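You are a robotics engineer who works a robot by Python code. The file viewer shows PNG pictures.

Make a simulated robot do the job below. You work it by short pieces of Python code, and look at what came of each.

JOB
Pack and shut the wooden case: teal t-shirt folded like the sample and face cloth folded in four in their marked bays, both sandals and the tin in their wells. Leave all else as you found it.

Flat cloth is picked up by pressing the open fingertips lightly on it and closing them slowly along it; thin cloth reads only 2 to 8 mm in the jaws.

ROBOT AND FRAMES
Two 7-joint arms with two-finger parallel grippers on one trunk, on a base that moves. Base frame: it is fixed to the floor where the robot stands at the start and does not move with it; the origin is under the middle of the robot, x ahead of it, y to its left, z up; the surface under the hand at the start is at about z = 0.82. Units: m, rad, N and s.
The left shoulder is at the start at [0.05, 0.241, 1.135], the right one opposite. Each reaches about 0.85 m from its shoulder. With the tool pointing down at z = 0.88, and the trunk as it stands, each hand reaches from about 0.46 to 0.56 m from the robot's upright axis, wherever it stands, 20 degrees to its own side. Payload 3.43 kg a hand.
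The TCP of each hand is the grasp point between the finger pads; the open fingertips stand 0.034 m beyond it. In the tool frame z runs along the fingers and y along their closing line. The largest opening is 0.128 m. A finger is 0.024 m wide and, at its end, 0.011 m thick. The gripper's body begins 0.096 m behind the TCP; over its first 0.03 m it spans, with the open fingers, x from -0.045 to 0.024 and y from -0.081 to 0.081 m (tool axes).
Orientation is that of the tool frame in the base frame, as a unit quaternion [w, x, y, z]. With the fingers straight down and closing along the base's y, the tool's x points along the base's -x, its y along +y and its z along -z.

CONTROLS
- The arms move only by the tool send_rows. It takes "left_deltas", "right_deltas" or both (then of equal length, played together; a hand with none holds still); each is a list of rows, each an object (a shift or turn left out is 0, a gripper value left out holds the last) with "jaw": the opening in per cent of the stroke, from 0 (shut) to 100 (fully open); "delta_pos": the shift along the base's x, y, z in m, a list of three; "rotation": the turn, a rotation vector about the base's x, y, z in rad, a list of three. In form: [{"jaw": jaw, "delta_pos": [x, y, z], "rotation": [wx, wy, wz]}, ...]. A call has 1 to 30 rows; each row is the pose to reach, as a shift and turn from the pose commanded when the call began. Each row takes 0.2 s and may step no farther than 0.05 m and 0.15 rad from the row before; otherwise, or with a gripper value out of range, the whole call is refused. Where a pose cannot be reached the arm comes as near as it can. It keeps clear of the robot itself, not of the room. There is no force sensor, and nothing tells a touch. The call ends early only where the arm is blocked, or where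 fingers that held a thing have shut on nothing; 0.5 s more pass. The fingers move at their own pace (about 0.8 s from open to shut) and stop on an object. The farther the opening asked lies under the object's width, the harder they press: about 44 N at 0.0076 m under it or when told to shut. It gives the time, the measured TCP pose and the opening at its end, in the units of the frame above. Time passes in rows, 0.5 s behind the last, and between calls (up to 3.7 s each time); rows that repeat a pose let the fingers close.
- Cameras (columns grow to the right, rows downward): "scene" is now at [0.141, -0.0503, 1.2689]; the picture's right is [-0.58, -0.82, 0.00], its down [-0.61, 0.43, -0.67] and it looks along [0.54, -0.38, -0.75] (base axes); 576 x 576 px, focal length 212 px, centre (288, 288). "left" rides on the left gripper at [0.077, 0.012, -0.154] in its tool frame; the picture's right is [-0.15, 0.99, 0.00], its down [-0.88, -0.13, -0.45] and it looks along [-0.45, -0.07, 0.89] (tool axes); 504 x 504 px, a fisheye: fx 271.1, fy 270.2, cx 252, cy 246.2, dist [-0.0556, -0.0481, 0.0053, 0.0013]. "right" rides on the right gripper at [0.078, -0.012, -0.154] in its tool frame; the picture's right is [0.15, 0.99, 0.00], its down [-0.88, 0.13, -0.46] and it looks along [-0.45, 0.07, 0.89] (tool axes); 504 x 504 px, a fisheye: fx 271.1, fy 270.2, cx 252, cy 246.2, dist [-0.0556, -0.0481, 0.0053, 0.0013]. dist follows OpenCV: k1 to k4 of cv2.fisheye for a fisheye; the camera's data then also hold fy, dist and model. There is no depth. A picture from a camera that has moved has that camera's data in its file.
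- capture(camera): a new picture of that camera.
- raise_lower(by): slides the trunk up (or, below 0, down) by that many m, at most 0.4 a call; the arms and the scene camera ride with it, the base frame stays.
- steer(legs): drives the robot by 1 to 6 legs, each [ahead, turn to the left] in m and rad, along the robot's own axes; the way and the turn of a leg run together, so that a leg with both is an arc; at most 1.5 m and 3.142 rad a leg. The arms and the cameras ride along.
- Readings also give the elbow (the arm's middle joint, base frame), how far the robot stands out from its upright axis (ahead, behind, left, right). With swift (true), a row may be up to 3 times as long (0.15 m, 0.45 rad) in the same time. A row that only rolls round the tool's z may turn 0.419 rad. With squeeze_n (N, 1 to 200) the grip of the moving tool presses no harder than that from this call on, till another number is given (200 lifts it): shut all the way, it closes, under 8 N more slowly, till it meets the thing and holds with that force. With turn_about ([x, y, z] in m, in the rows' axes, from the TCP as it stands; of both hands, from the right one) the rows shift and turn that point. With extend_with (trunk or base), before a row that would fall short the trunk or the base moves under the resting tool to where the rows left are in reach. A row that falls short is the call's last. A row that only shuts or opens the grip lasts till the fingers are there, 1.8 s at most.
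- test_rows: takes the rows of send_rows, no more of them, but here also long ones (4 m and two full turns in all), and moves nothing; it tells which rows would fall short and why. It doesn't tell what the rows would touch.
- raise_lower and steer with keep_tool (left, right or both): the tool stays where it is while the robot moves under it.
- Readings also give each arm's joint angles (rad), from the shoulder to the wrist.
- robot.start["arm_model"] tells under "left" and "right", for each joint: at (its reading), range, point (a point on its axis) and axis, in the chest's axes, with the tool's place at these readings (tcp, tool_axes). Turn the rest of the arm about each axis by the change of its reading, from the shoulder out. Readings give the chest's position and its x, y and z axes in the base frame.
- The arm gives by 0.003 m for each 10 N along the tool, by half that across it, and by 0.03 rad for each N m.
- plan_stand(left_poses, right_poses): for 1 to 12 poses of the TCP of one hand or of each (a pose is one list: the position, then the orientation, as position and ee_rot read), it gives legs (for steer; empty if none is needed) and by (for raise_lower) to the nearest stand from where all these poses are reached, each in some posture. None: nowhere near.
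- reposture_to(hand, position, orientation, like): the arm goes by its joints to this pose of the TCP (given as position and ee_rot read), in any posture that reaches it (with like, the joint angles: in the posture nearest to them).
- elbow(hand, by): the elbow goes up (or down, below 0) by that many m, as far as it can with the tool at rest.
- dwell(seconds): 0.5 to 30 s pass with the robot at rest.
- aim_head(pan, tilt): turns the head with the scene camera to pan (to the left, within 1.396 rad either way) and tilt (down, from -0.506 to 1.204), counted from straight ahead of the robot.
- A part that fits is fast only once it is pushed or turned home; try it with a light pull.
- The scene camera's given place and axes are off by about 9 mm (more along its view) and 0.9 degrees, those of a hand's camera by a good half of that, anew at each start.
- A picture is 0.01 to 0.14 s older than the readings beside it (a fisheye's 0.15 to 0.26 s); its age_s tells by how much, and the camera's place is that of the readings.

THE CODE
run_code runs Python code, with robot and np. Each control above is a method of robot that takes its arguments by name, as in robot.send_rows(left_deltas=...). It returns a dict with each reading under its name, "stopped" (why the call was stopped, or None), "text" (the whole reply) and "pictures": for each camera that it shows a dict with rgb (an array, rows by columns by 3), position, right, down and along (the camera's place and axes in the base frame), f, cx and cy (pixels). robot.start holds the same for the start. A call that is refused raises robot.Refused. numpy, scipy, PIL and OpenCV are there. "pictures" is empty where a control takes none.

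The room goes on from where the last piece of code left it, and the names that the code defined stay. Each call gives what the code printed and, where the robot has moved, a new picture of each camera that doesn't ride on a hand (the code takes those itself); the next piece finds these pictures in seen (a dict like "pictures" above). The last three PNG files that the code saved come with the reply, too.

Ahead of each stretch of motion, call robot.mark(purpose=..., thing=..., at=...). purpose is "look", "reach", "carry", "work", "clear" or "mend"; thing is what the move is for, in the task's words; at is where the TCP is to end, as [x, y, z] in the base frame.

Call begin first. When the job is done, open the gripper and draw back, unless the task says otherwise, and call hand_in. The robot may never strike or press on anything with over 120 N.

Request:
begin()

```text
The code runs in /workdir/runs/start0.
clock: 0.0
left_position: [0.3677, -0.0622, 1.0439]
left_ee_rot: [0.001, -0.001, 1.0, 0.0]
left_width: 0.1279
left_joint angles: [1.894, 0.042, -1.457, 1.559, -1.248, 1.695, -1.587]
left_elbow: [0.344, 0.234, 1.236]
right_position: [0.3216, -0.4246, 1.0347]
right_ee_rot: [-0.001, 0.0, 1.0, 0.0]
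right_width: 0.1279
right_joint angles: [2.845, 1.52, -2.407, 2.035, -1.319, 1.937, -2.606]
right_elbow: [0.073, -0.55, 1.159]
trunk travel left (down, up): [-0.307, 0.094]
robot x, y, heading: [0.0017, -0.0055, 0.004]
stands out: [0.42, 0.28, 0.3, 0.61]
chest position: [0.0, 0.0, 1.1353]
chest axes: [[1.0, 0.0, 0.0], [0.0, 1.0, 0.0], [0.0, 0.0, 1.0]]
head pan, tilt: [-0.616, 0.843]
at 0 s; pictures: scene
```

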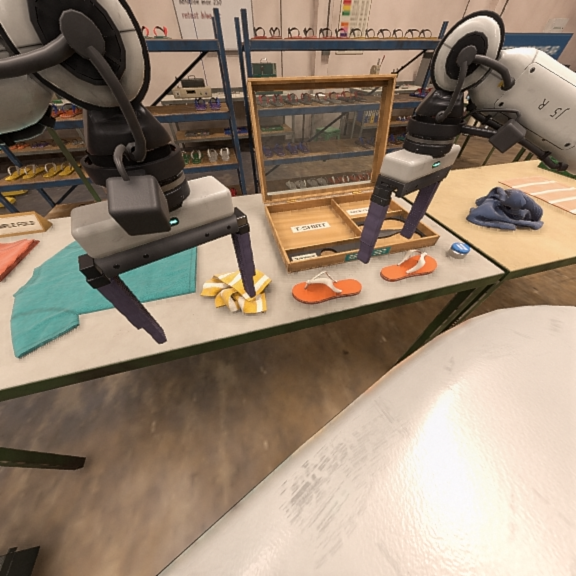

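```python
import json
from PIL import Image
print({k:v for k,v in robot.start.items() if k not in ('pictures','text')})
p=robot.start['pictures']['scene']
print({k:v for k,v in p.items() if k!='rgb'})
def save(p,name,scale=1,crop=None):
    im=Image.fromarray(np.asarray(p['rgb']).astype(np.uint8))
    if crop: im=im.crop(crop)
    if scale!=1: im=im.resize((int(im.width*scale),int(im.height*scale)),Image.LANCZOS)
    im.save(name)
L=robot.capture(camera='left'); R=robot.capture(camera='right')
print(L.keys())
l=L['pictures']['left']; r=R['pictures']['right']
print({k:v for k,v in l.items() if k!='rgb'})
print({k:v for k,v in r.items() if k!='rgb'})
save(p,'s.png',2); save(l,'l.png',2); save(r,'r.png',2)
```

```text
{'stopped': None, 'clock': 0.0, 'left_position': [0.3677, -0.0622, 1.0439], 'left_ee_rot': [0.001, -0.001, 1.0, 0.0], 'left_width': 0.1279, 'left_joint angles': [1.894, 0.042, -1.457, 1.559, -1.248, 1.695, -1.587], 'left_elbow': [0.344, 0.234, 1.236], 'right_position': [0.3216, -0.4246, 1.0347], 'right_ee_rot': [-0.001, 0.0, 1.0, 0.0], 'right_width': 0.1279, 'right_joint angles': [2.845, 1.52, -2.407, 2.035, -1.319, 1.937, -2.606], 'right_elbow': [0.073, -0.55, 1.159], 'trunk travel left (down, up)': [-0.307, 0.094], 'robot x, y, heading': [0.0017, -0.0055, 0.004], 'stands out': [0.42, 0.28, 0.3, 0.61], 'chest position': [0.0, 0.0, 1.1353], 'chest axes': [[1.0, 0.0, 0.0], [0.0, 1.0, 0.0], [0.0, 0.0, 1.0]], 'head pan, tilt': [-0.616, 0.843], 'arm_model': {'left': {'at': [1.89438, 0.04224, -1.4577, 1.55788, -1.24739, 1.69541, -1.58616], 'range': [[-1.15192, 2.96706], [-0.40143, 2.56563], [-2.56563, 2.56563], [0.03491, 2.51327], [-2.86234, 2.86234], [-2.00713, 2.00713], [-3.00197, 3.00197]], 'point': [[0.05, 0.1768, 0.0], [0.05, 0.2412, 0.0], [0.1381, 0.2451, 0.0295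], [0.3437, 0.2344, 0.1009], [0.3642, 0.1402, 0.1192], [0.3675, -0.0621, 0.1445], [0.3676, -0.0622, 0.0895]], 'axis': [[0.0, -1.0, 0.0], [-0.318, 0.0, 0.9481], [-0.9473, -0.0422, -0.3177], [0.3205, -0.1127, -0.9405], [-0.0162, 0.9921, -0.1244], [0.9999, 0.0164, 0.0009], [-0.0009, 0.0002, 1.0]], 'slides': [False, False, False, False, False, False, False], 'tcp': [0.3677, -0.0622, -0.0915], 'tool_axes': [[-1.0, -0.0012, -0.0009], [-0.0012, 1.0, -0.0002], [0.0009, -0.0002, -1.0]]}, 'right': {'at': [2.84506, 1.52036, -2.40611, 2.03488, -1.3186, 1.93749, -2.60595], 'range': [[-1.15192, 2.96706], [-0.40143, 2.56563], [-2.56563, 2.56563], [0.03491, 2.51327], [-2.86234, 2.86234], [-2.00713, 2.00713], [-3.00197, 3.00197]], 'point': [[0.05, -0.1767, 0.0], [0.05, -0.2411, 0.0], [0.0514, -0.334, 0.0045], [0.0727, -0.5501, 0.0234], [0.1581, -0.5218, 0.0624], [0.3218, -0.4245, 0.1354], [0.3218, -0.4245, 0.0804]], 'axis': [[0.0, -1.0, 0.0], [0.9563, 0.0, -0.2923], [0.0147, -0.9987, 0.0482], [-0.4252, 0.0374, 0.9043], [0.8027, 0.4772, 0.3577], [-0.511, 0.8596, 0.0], [-0.0009, -0.0005, -1.0]], 'slides': [False, False, False, False, False, False, False], 'tcp': [0.3216, -0.4246, -0.1006], 'tool_axes': [[-1.0, -0.0008, 0.0009], [-0.0008, 1.0, -0.0005], [-0.0009, -0.0005, -1.0]]}}}
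{'position': array([ 0.141 , -0.0503,  1.2689]), 'right': array([-0.578, -0.816,  0.   ]), 'down': array([-0.6092,  0.4315, -0.6653]), 'along': array([ 0.5429, -0.3846, -0.7466]), 'f': 212.2, 'cx': 288.0, 'cy': 288.0, 'age_s': 0.043}
dict_keys(['stopped', 'text', 'taken', 'pictures'])
{'position': array([ 0.2894, -0.0513,  1.1978]), 'right': array([1.456e-01, 9.894e-01, 2.000e-04]), 'down': array([ 0.8799, -0.1295,  0.4572]), 'along': array([ 0.4524, -0.0664, -0.8893]), 'f': 271.1, 'cx': 252.0, 'cy': 246.2, 'fy': 270.2, 'dist': array([-0.0556, -0.0481,  0.0053,  0.0013]), 'model': 'fisheye', 'age_s': 0.222}
{'position': array([ 0.2447, -0.4358,  1.1892]), 'right': array([-1.468e-01,  9.892e-01, -4.000e-04]), 'down': array([0.8805, 0.1309, 0.4556]), 'along': array([ 0.4508,  0.0665, -0.8902]), 'f': 271.1, 'cx': 252.0, 'cy': 246.2, 'fy': 270.2, 'dist': array([-0.0556, -0.0481,  0.0053,  0.0013]), 'model': 'fisheye', 'age_s': 0.2}
at 0 s; pictures: s.png, l.png, r.png
```

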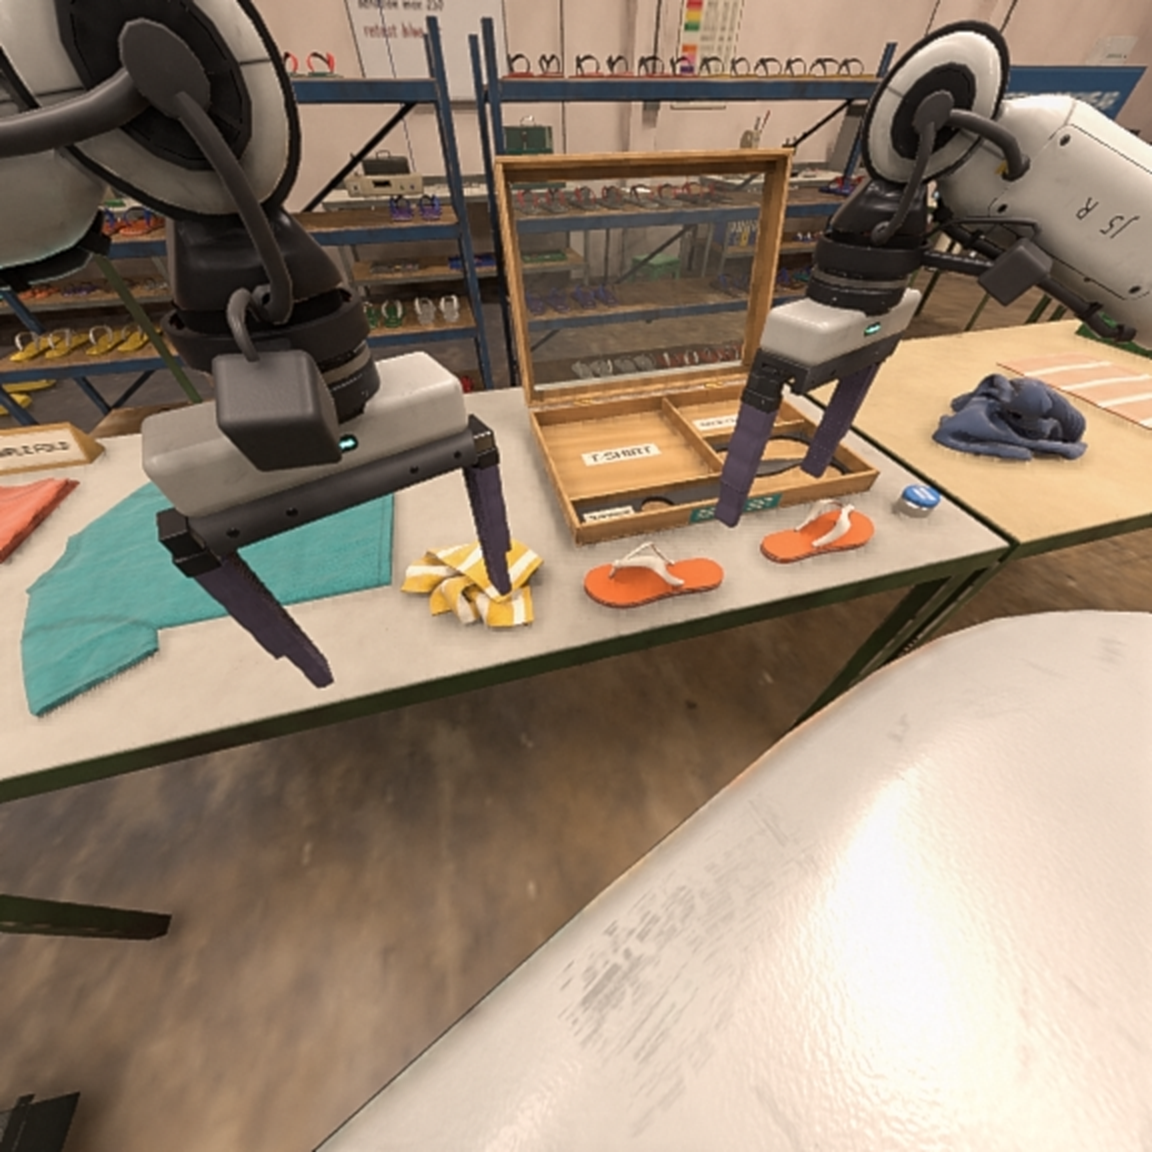

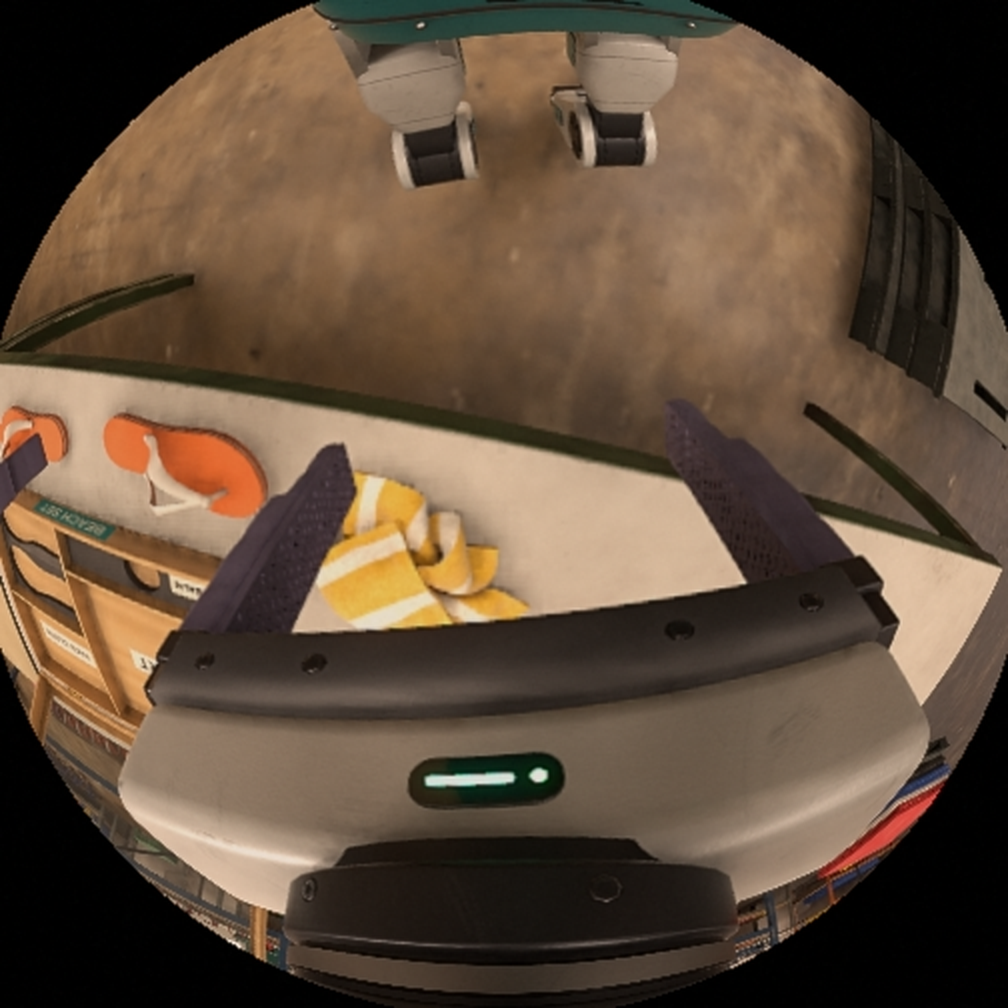

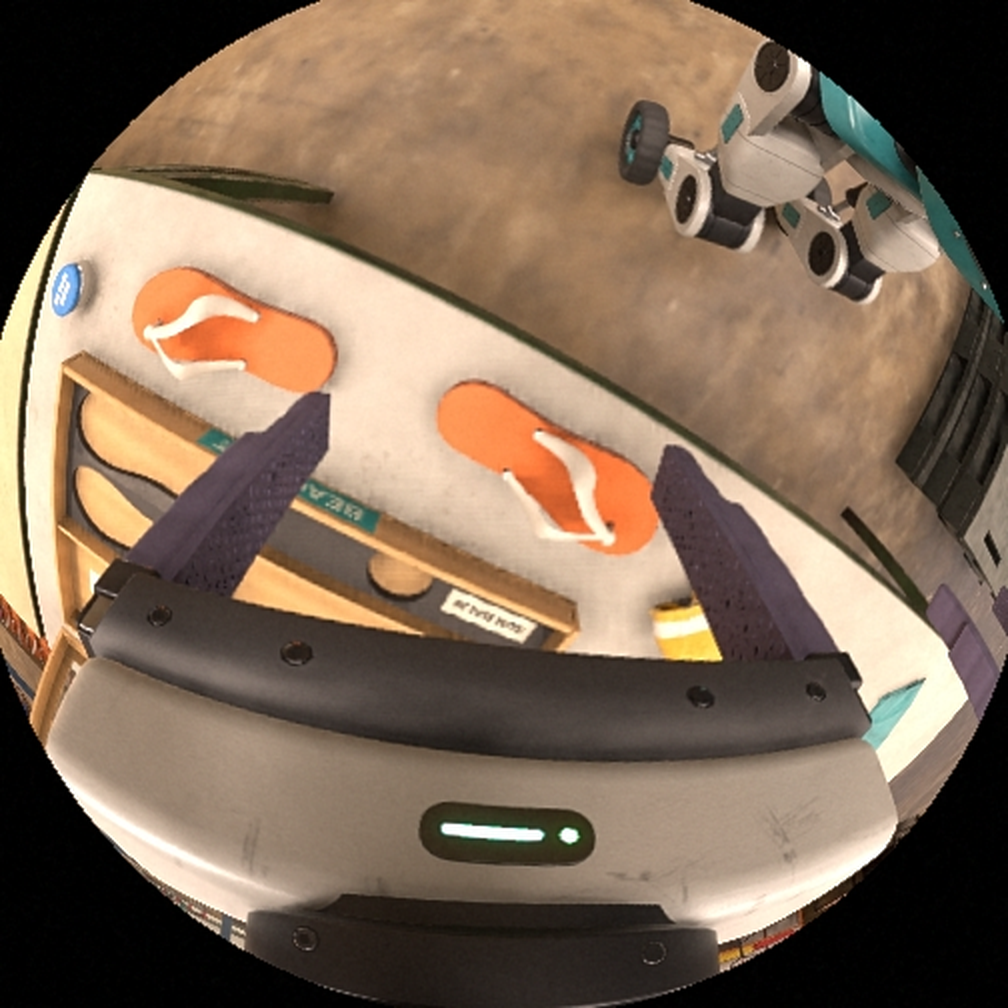

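```python
import cv2
from PIL import ImageDraw
from scipy.spatial.transform import Rotation as Rot
def cam_R(p): return np.stack([np.array(p['right']),np.array(p['down']),np.array(p['along'])],1)
def proj(p,P):
    P=np.asarray(P,float); c=(P-np.array(p['position']))@cam_R(p)
    if p.get('model')=='fisheye':
        r=np.hypot(c[...,0],c[...,1])+1e-12; th=np.arctan2(r,c[...,2]); k=p['dist']
        td=th*(1+k[0]*th**2+k[1]*th**4+k[2]*th**6+k[3]*th**8)
        u=p['cx']+p['f']*td*c[...,0]/r; v=p['cy']+p['fy']*td*c[...,1]/r
        bad=th>1.45
    else:
        z=np.where(c[...,2]>1e-3,c[...,2],1e-3)
        u=p['cx']+p['f']*c[...,0]/z; v=p['cy']+p['f']*c[...,1]/z; bad=c[...,2]<=1e-3
    u=np.where(bad,-1000,u); v=np.where(bad,-1000,v)
    return np.stack([u,v],-1)
def ray(p,u,v):
    if p.get('model')=='fisheye':
        x=(u-p['cx'])/p['f']; y=(v-p['cy'])/p['fy']; td=np.hypot(x,y)+1e-12; k=p['dist']; th=td
        for _ in range(30):
            f=th*(1+k[0]*th**2+k[1]*th**4+k[2]*th**6+k[3]*th**8)-td
            df=1+3*k[0]*th**2+5*k[1]*th**4+7*k[2]*th**6+9*k[3]*th**8
            th-=f/df
        d=np.array([np.sin(th)*x/td,np.sin(th)*y/td,np.cos(th)])
    else:
        d=np.array([(u-p['cx'])/p['f'],(v-p['cy'])/p['f'],1.]); d/=np.linalg.norm(d)
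    return cam_R(p)@d
def hit(p,u,v,z=0.82):
    d=ray(p,u,v); o=np.array(p['position']); return o+d*(z-o[2])/d[2]
def tri(obs):
    A=np.zeros((3,3)); b=np.zeros(3)
    for p,u,v in obs:
        d=ray(p,u,v); M=np.eye(3)-np.outer(d,d); A+=M; b+=M@np.array(p['position'])
    X=np.linalg.solve(A,b)
    return X,[np.round(proj(p,X)-[u,v],1) for p,u,v in obs]
def ortho(p,xr,yr,z=0.82,res=0.001,name=None,grid=0.05,fr=None,pts=None):
    # top of picture = +x, left = +y. fr=(origin xy, angle): local frame
    xs=np.arange(xr[1],xr[0],-res); ys=np.arange(yr[1],yr[0],-res)
    X,Y=np.meshgrid(xs,ys,indexing='ij')
    if fr is not None:
        o,a=fr; X,Y=o[0]+np.cos(a)*X-np.sin(a)*Y,o[1]+np.sin(a)*X+np.cos(a)*Y
    uv=proj(p,np.stack([X,Y,np.full_like(X,z)],-1)).astype(np.float32)
    im=cv2.remap(np.asarray(p['rgb']).astype(np.uint8),uv[...,0],uv[...,1],cv2.INTER_CUBIC)
    raw=im.copy()
    I=Image.fromarray(im); d=ImageDraw.Draw(I,'RGBA')
    if grid:
        for x in np.arange(np.ceil(xr[0]/grid-1e-6)*grid,xr[1],grid):
            r=(xr[1]-x)/res; d.line([(0,r),(I.width,r)],fill=(0,0,255,60)); d.text((2,r-11),f'{x:.2f}',fill=(0,0,160,255))
        for y in np.arange(np.ceil(yr[0]/grid-1e-6)*grid,yr[1],grid):
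            c=(yr[1]-y)/res; d.line([(c,0),(c,I.height)],fill=(0,0,255,60)); d.text((c+2,2),f'{y:.2f}',fill=(0,0,160,255))
    if pts is not None:
        for q in pts:
            c=(yr[1]-q[1])/res; r=(xr[1]-q[0])/res; d.ellipse([c-3,r-3,c+3,r+3],outline=(255,0,0,255))
    if name: I.save(name)
    return raw
s0=p; l0=l; r0=r
ortho(s0,(0.0,1.1),(-1.1,0.6),res=0.00125,name='o1.png',grid=0.1)
ortho(r0,(0.0,0.8),(-1.0,0.1),res=0.001,name='o2.png',grid=0.1)
ortho(l0,(0.1,0.8),(-0.7,0.5),res=0.001,name='o3.png',grid=0.1)
```

```text
at 0 s; pictures: o1.png, o2.png, o3.png
```

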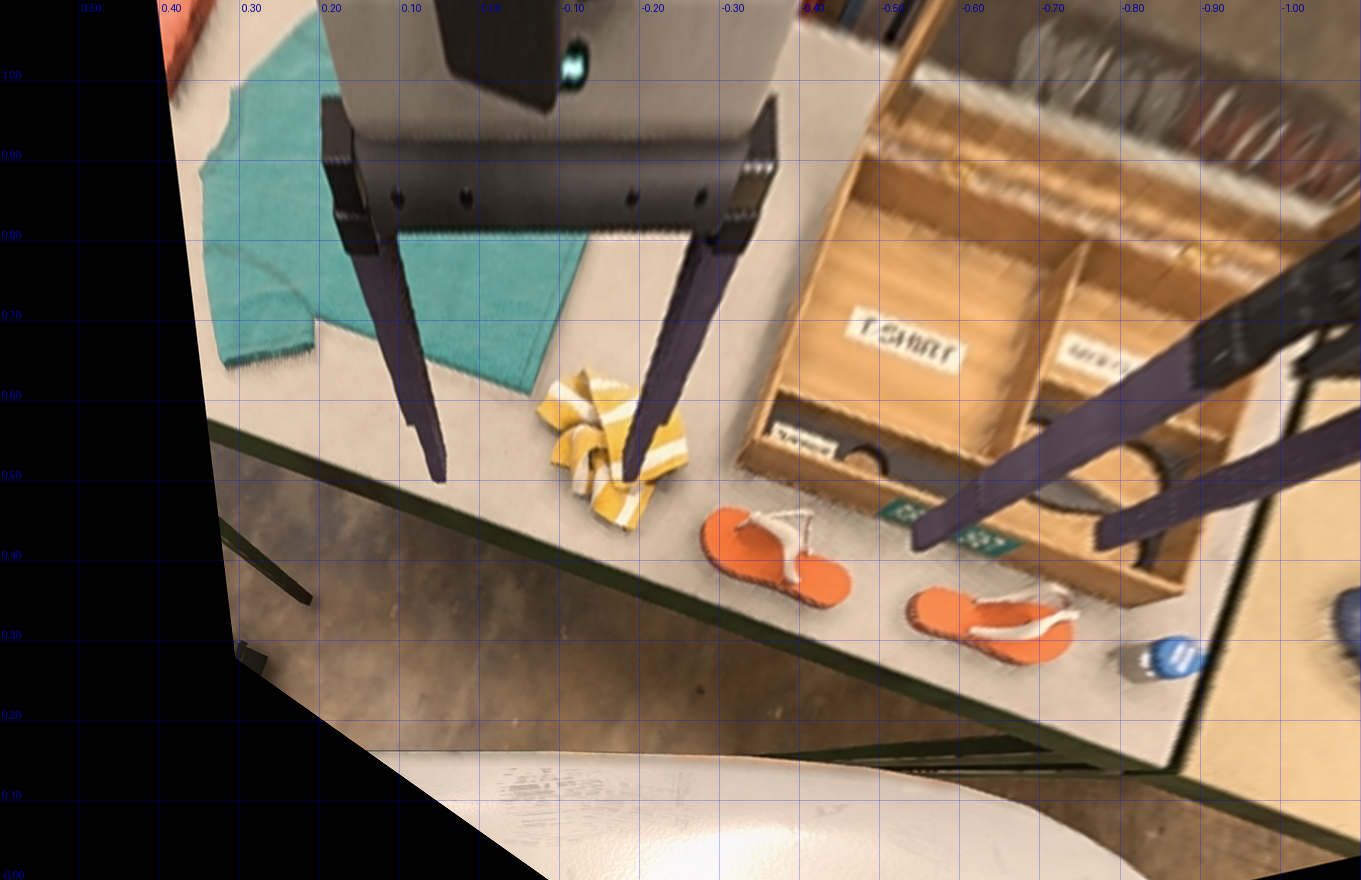

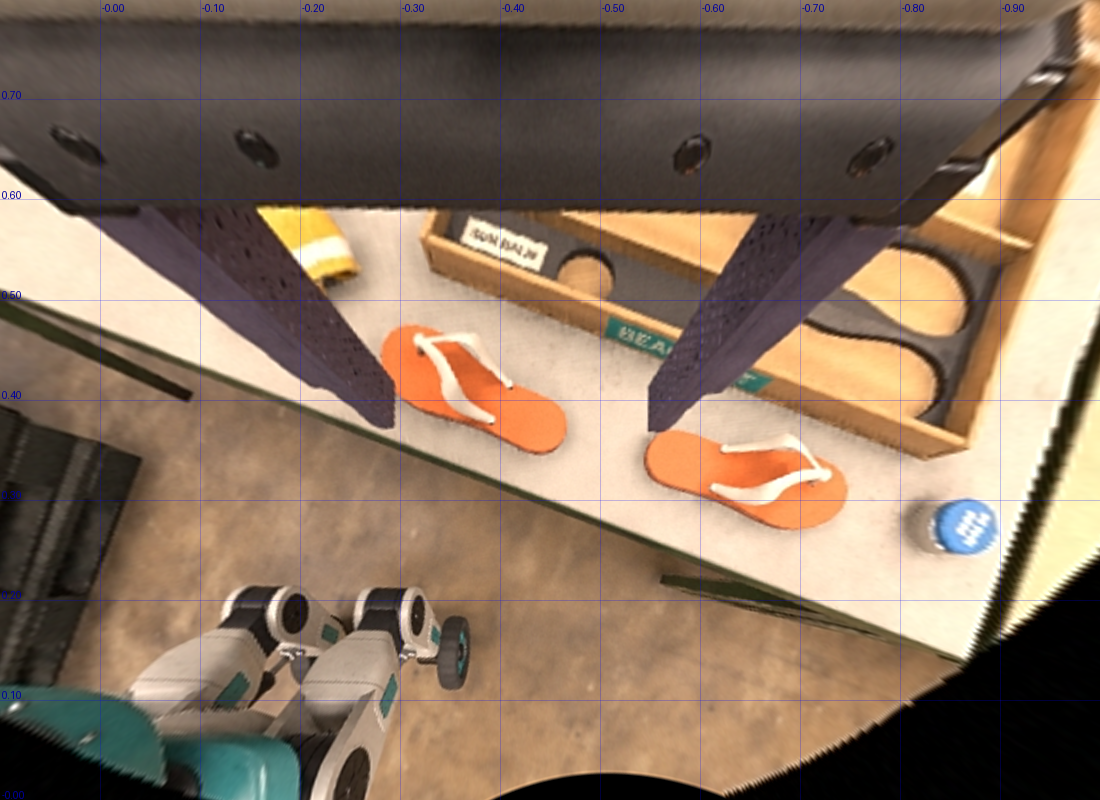

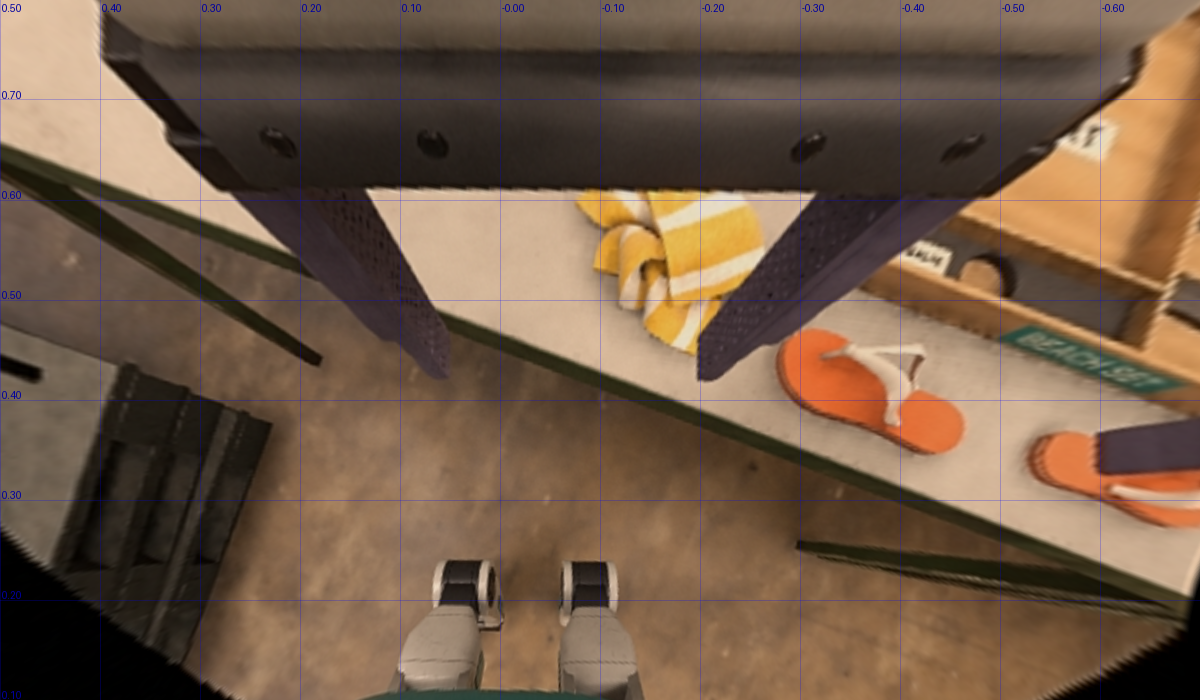

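```python
robot.mark(purpose="look", thing="sample fold and teal t-shirt", at=[0.3677,-0.0622,1.0439])
o=robot.aim_head(pan=0.35,tilt=0.6)
print(o['text'])
s1=o['pictures']['scene'] if o['pictures'] else robot.capture(camera='scene')['pictures']['scene']
save(s1,'s.png',2)
ortho(s1,(0.3,1.5),(-0.4,1.1),res=0.00125,name='o1.png',grid=0.1)
```

```text
clock: 1.6
left_position: [0.3677, -0.0622, 1.0439]
left_ee_rot: [0.001, -0.001, 1.0, 0.0]
left_width: 0.1279
left_joint angles: [1.894, 0.042, -1.457, 1.559, -1.248, 1.695, -1.587]
left_elbow: [0.344, 0.234, 1.236]
right_position: [0.3216, -0.4246, 1.0347]
right_ee_rot: [0.0, 0.0, 1.0, 0.0]
right_width: 0.1279
right_joint angles: [2.845, 1.52, -2.407, 2.035, -1.319, 1.937, -2.606]
right_elbow: [0.073, -0.55, 1.159]
trunk travel left (down, up): [-0.307, 0.094]
robot x, y, heading: [0.0017, -0.0055, 0.004]
stands out: [0.42, 0.28, 0.3, 0.61]
chest position: [0.0, 0.0, 1.1353]
chest axes: [[1.0, 0.0, 0.0], [0.0, 1.0, 0.0], [0.0, 0.0, 1.0]]
head pan, tilt: [0.349, 0.602]
at 2 s; pictures: scene, s.png, o1.png
```

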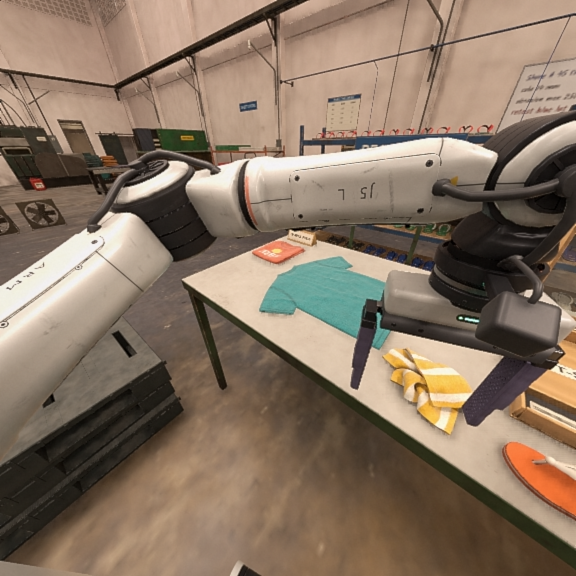

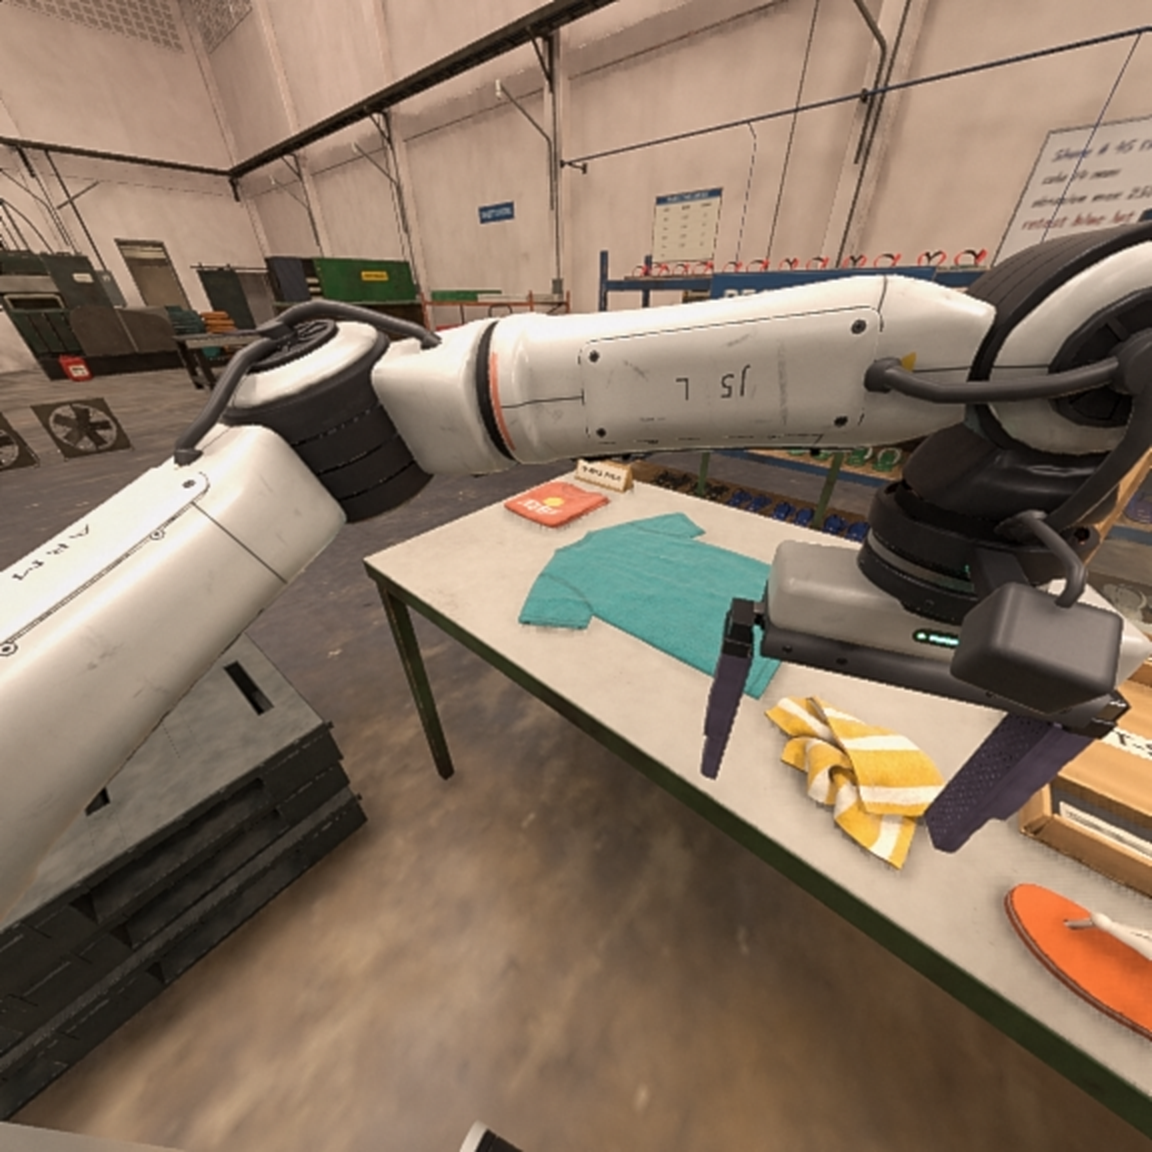

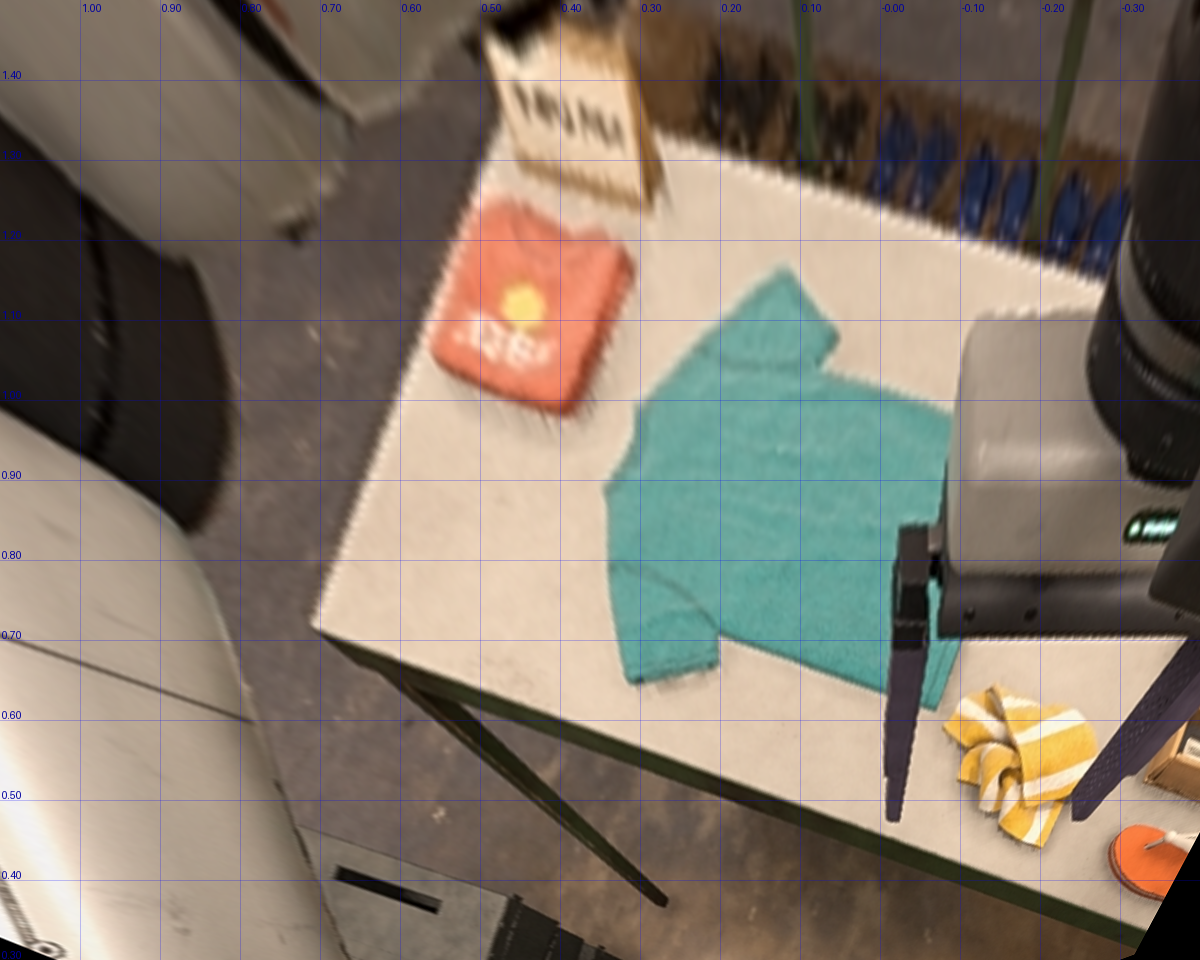

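```python
A=np.radians(-20.1)
FR=((0,0),A)
RT=np.array([[np.cos(A),-np.sin(A),0],[np.sin(A),np.cos(A),0],[0,0,1]])
def T2B(p): return RT@np.array(p,float)
def B2T(p): return RT.T@np.array(p,float)
ortho(s1,(0.3,1.3),(-0.3,1.0),res=0.001,name='o1.png',grid=0.05,fr=FR)
ortho(s0,(0.3,1.3),(-0.9,0.4),res=0.001,name='o2.png',grid=0.05,fr=FR)
save(s1,'s.png',8,crop=(235,215,365,285))
```

```text
at 2 s; pictures: o1.png, o2.png, s.png
```

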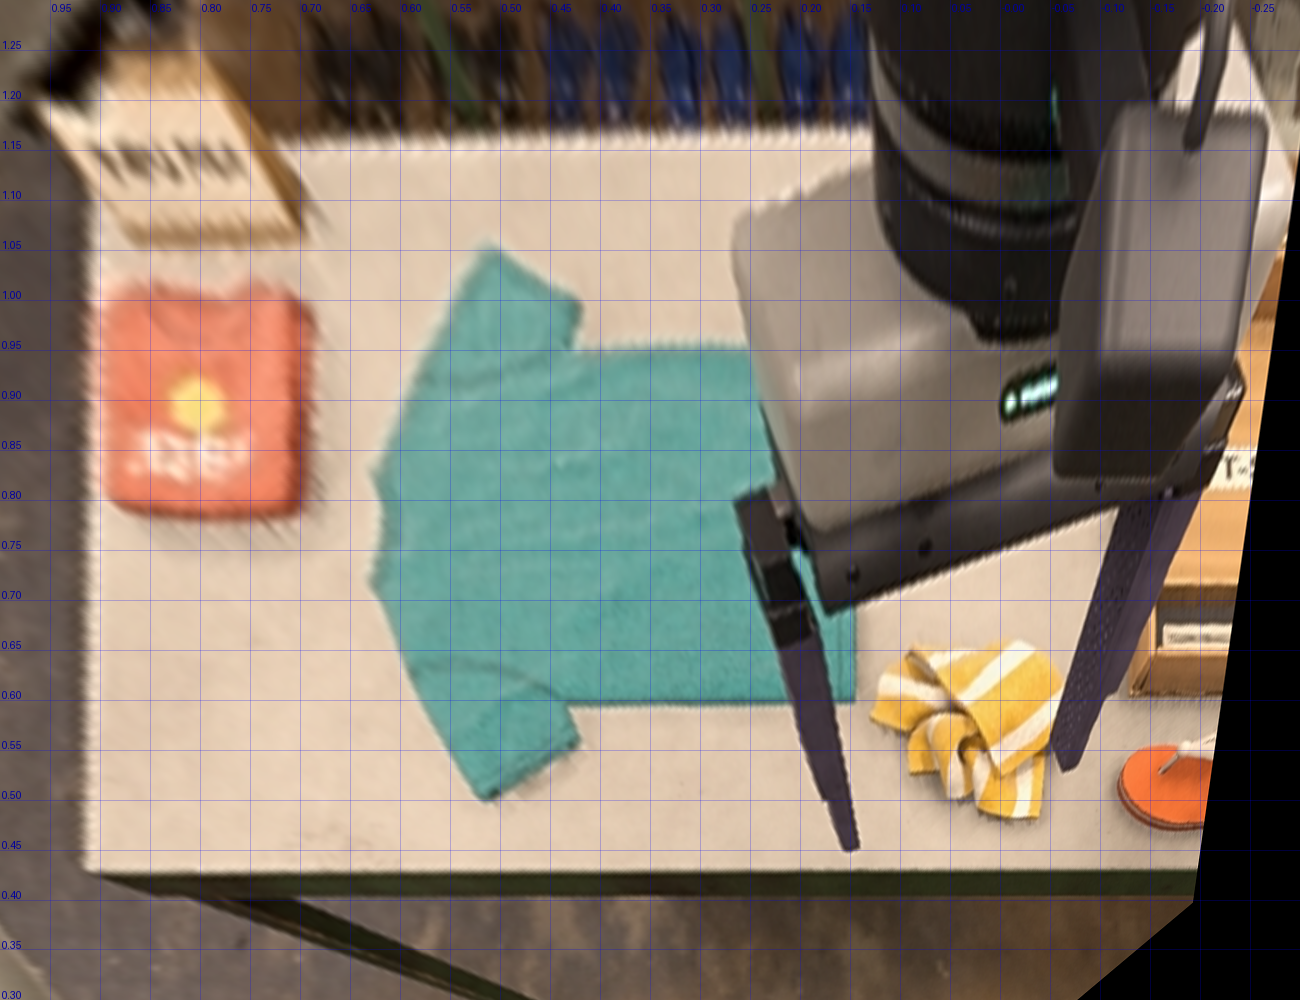

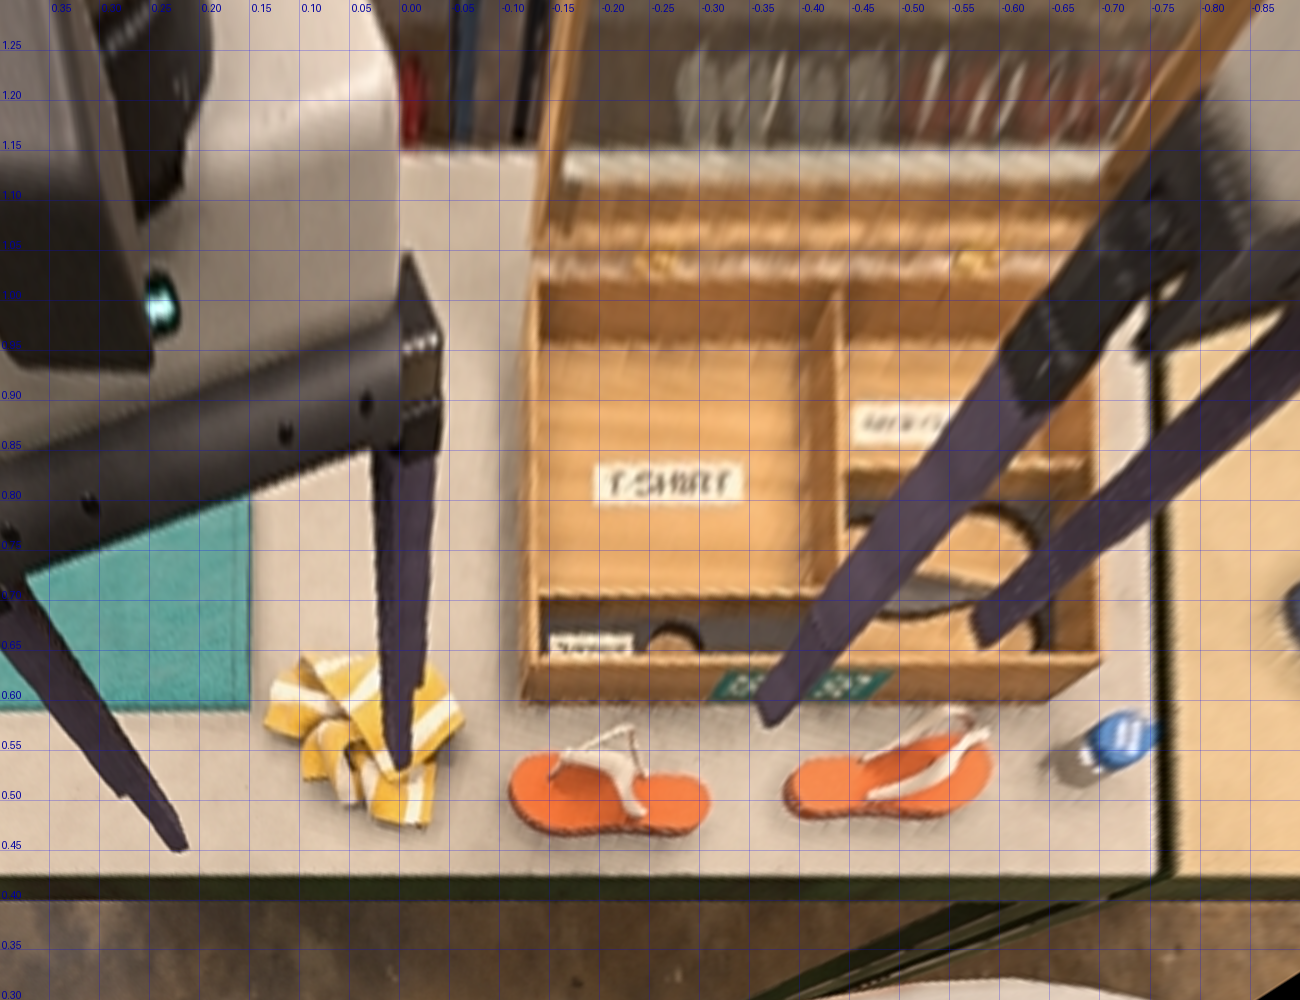

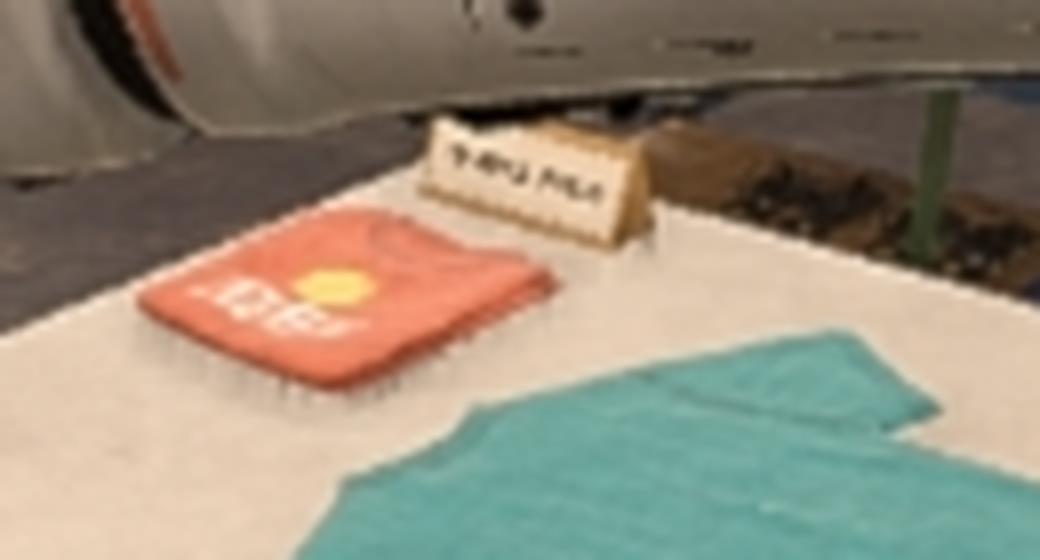

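```python
from scipy.optimize import least_squares
AM=robot.start['arm_model']
def fk(hand,q,allp=False):
    m=AM[hand]; R=np.eye(3); t=np.zeros(3); pts=[]
    for i in range(7):
        a=np.array(m['axis'][i]); a=a/np.linalg.norm(a); p=np.array(m['point'][i])
        pts.append(R@p+t)
        Ri=Rot.from_rotvec(a*(q[i]-m['at'][i])).as_matrix(); ti=p-Ri@p
        t=R@ti+t; R=R@Ri
    P=R@np.array(m['tcp'])+t; Rt=R@np.array(m['tool_axes']).T
    return (P,Rt,np.array(pts)) if allp else (P,Rt)
for h in ('left','right'):
    P,Rt,pts=fk(h,AM[h]['at'],True); print(h,P,np.linalg.norm(pts[3]-pts[1]),np.linalg.norm(pts[5]-pts[3]))
    for e in (0.035,0.2,0.4,0.6,0.8,1.0,2.0,2.5):
        q=list(AM[h]['at']); q[3]=e; _,_,pp=fk(h,q,True); print(e,round(np.linalg.norm(pp[5]-pp[1]),3),end='; ')
    print()
print('pallet floor corner',B2T(hit(s1,367/2,822/2,0.0)), B2T(hit(s1,0/2,1120/2,0.0)))
print('pallet from left cam',B2T(hit(l0,850/2,337/2,0.0)),B2T(hit(l0,872/2,130/2,0.0)))
print('table leg',B2T(hit(s1,447/2,777/2,0.0)))
save(l0,'l.png',4,crop=(140,0,390,110)); save(r0,'r.png',4,crop=(290,0,504,190))
```

```text
left [ 0.3677 -0.0622 -0.0915] 0.3106231478818023 0.30063208411611686
0.035 0.611; 0.2 0.611; 0.4 0.606; 0.6 0.595; 0.8 0.577; 1.0 0.554; 2.0 0.363; 2.5 0.231; 
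right [ 0.3216 -0.4246 -0.1006] 0.31071506239640206 0.3006163169224186
0.035 0.611; 0.2 0.611; 0.4 0.606; 0.6 0.595; 0.8 0.577; 1.0 0.555; 2.0 0.363; 2.5 0.231; 
pallet floor corner [0.21855951 0.94875316 0.        ] [-0.4942014   0.96460744  0.        ]
pallet from left cam [0.24480182 0.98802725 0.        ] [-0.50012063  0.98919147  0.        ]
table leg [ 4.51471119e-01  8.84860056e-01 -2.22044605e-16]
at 2 s; pictures: l.png, r.png
```

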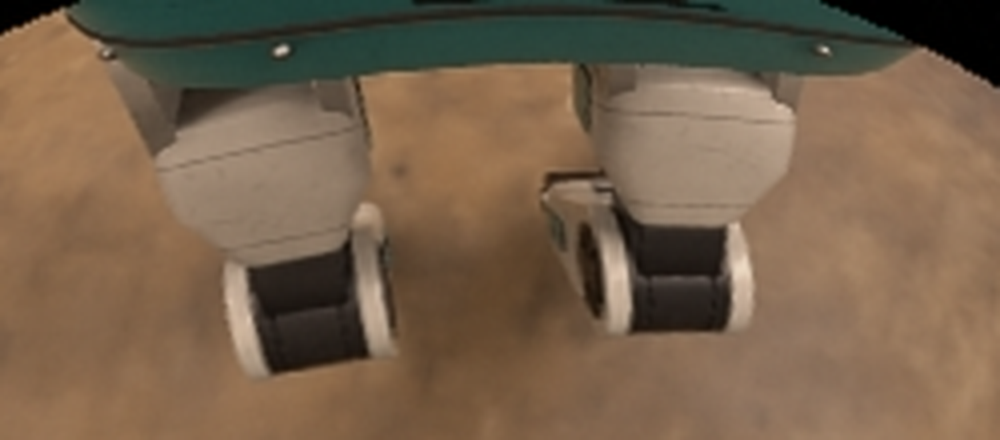

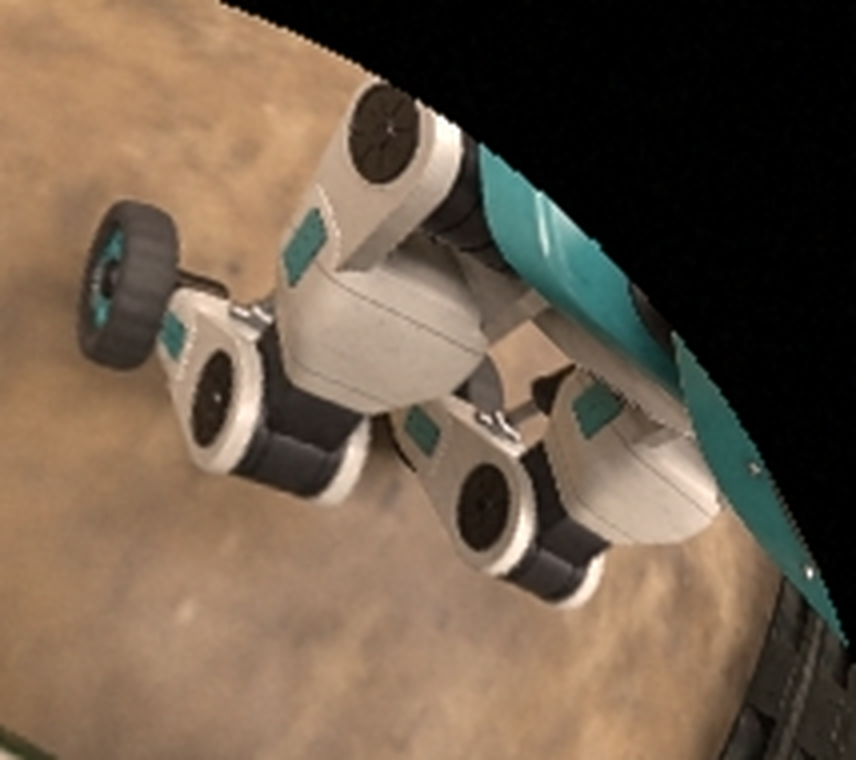

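```python
print('screw R',tri([(l0,140+281/4,51/4),(r0,290+755/4,468/4)]))
print('screw L',tri([(l0,140+823/4,50/4),(r0,290+810/4,572/4)]))
print('knee R',tri([(l0,140+312/4,368/4),(r0,290+275/4,488/4)]))
print('knee L',tri([(l0,140+667/4,328/4),(r0,290+535/4,592/4)]))
print('wheel R', hit(r0,290+105/4,285/4,0.1))
print('hip R', [hit(r0,290+385/4,130/4,z) for z in (0.6,0.7,0.75)])
for z in (0.75,0.8,0.85,0.9): print(z,'teal pelvis',hit(r0,290+560/4,310/4,z), 'chest lower edge',hit(l0,140+550/4,62/4,z))
save(l0,'l.png',5,crop=(0,170,200,330)); save(r0,'r.png',4,crop=(140,170,400,340)); save(s0,'s.png',6,crop=(190,220,380,330))
```

```text
screw R (array([ 0.10997757, -0.07802522,  0.8906376 ]), [array([-1.2, -6.1]), array([-1.5,  4.4])])
screw L (array([0.07302703, 0.14525691, 0.78351302]), [array([-0.1,  1.4]), array([ 0.5, -0.8])])
knee R (array([ 0.18396424, -0.13149018,  0.43038517]), [array([-0.2, -1.5]), array([-0.4,  1.4])])
knee L (array([0.18638378, 0.11412399, 0.4546542 ]), [array([-0.1, -1.4]), array([-0.3,  1.1])])
wheel R [-0.02812114 -0.21494085  0.1       ]
hip R [array([-0.12594461, -0.13912821,  0.6       ]), array([-0.06303819, -0.18947983,  0.7       ]), array([-0.03158498, -0.21465565,  0.75      ])]
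0.75 teal pelvis [ 0.03160713 -0.10184085  0.75      ] chest lower edge [0.07800949 0.02447246 0.75      ]
0.8 teal pelvis [ 0.05586634 -0.13985988  0.8       ] chest lower edge [0.10161272 0.01601193 0.8       ]
0.85 teal pelvis [ 0.08012554 -0.17787891  0.85      ] chest lower edge [0.12521595 0.00755141 0.85      ]
0.9 teal pelvis [ 0.10438475 -0.21589794  0.9       ] chest lower edge [ 0.14881918 -0.00090912  0.9       ]
at 2 s; pictures: l.png, r.png, s.png
```

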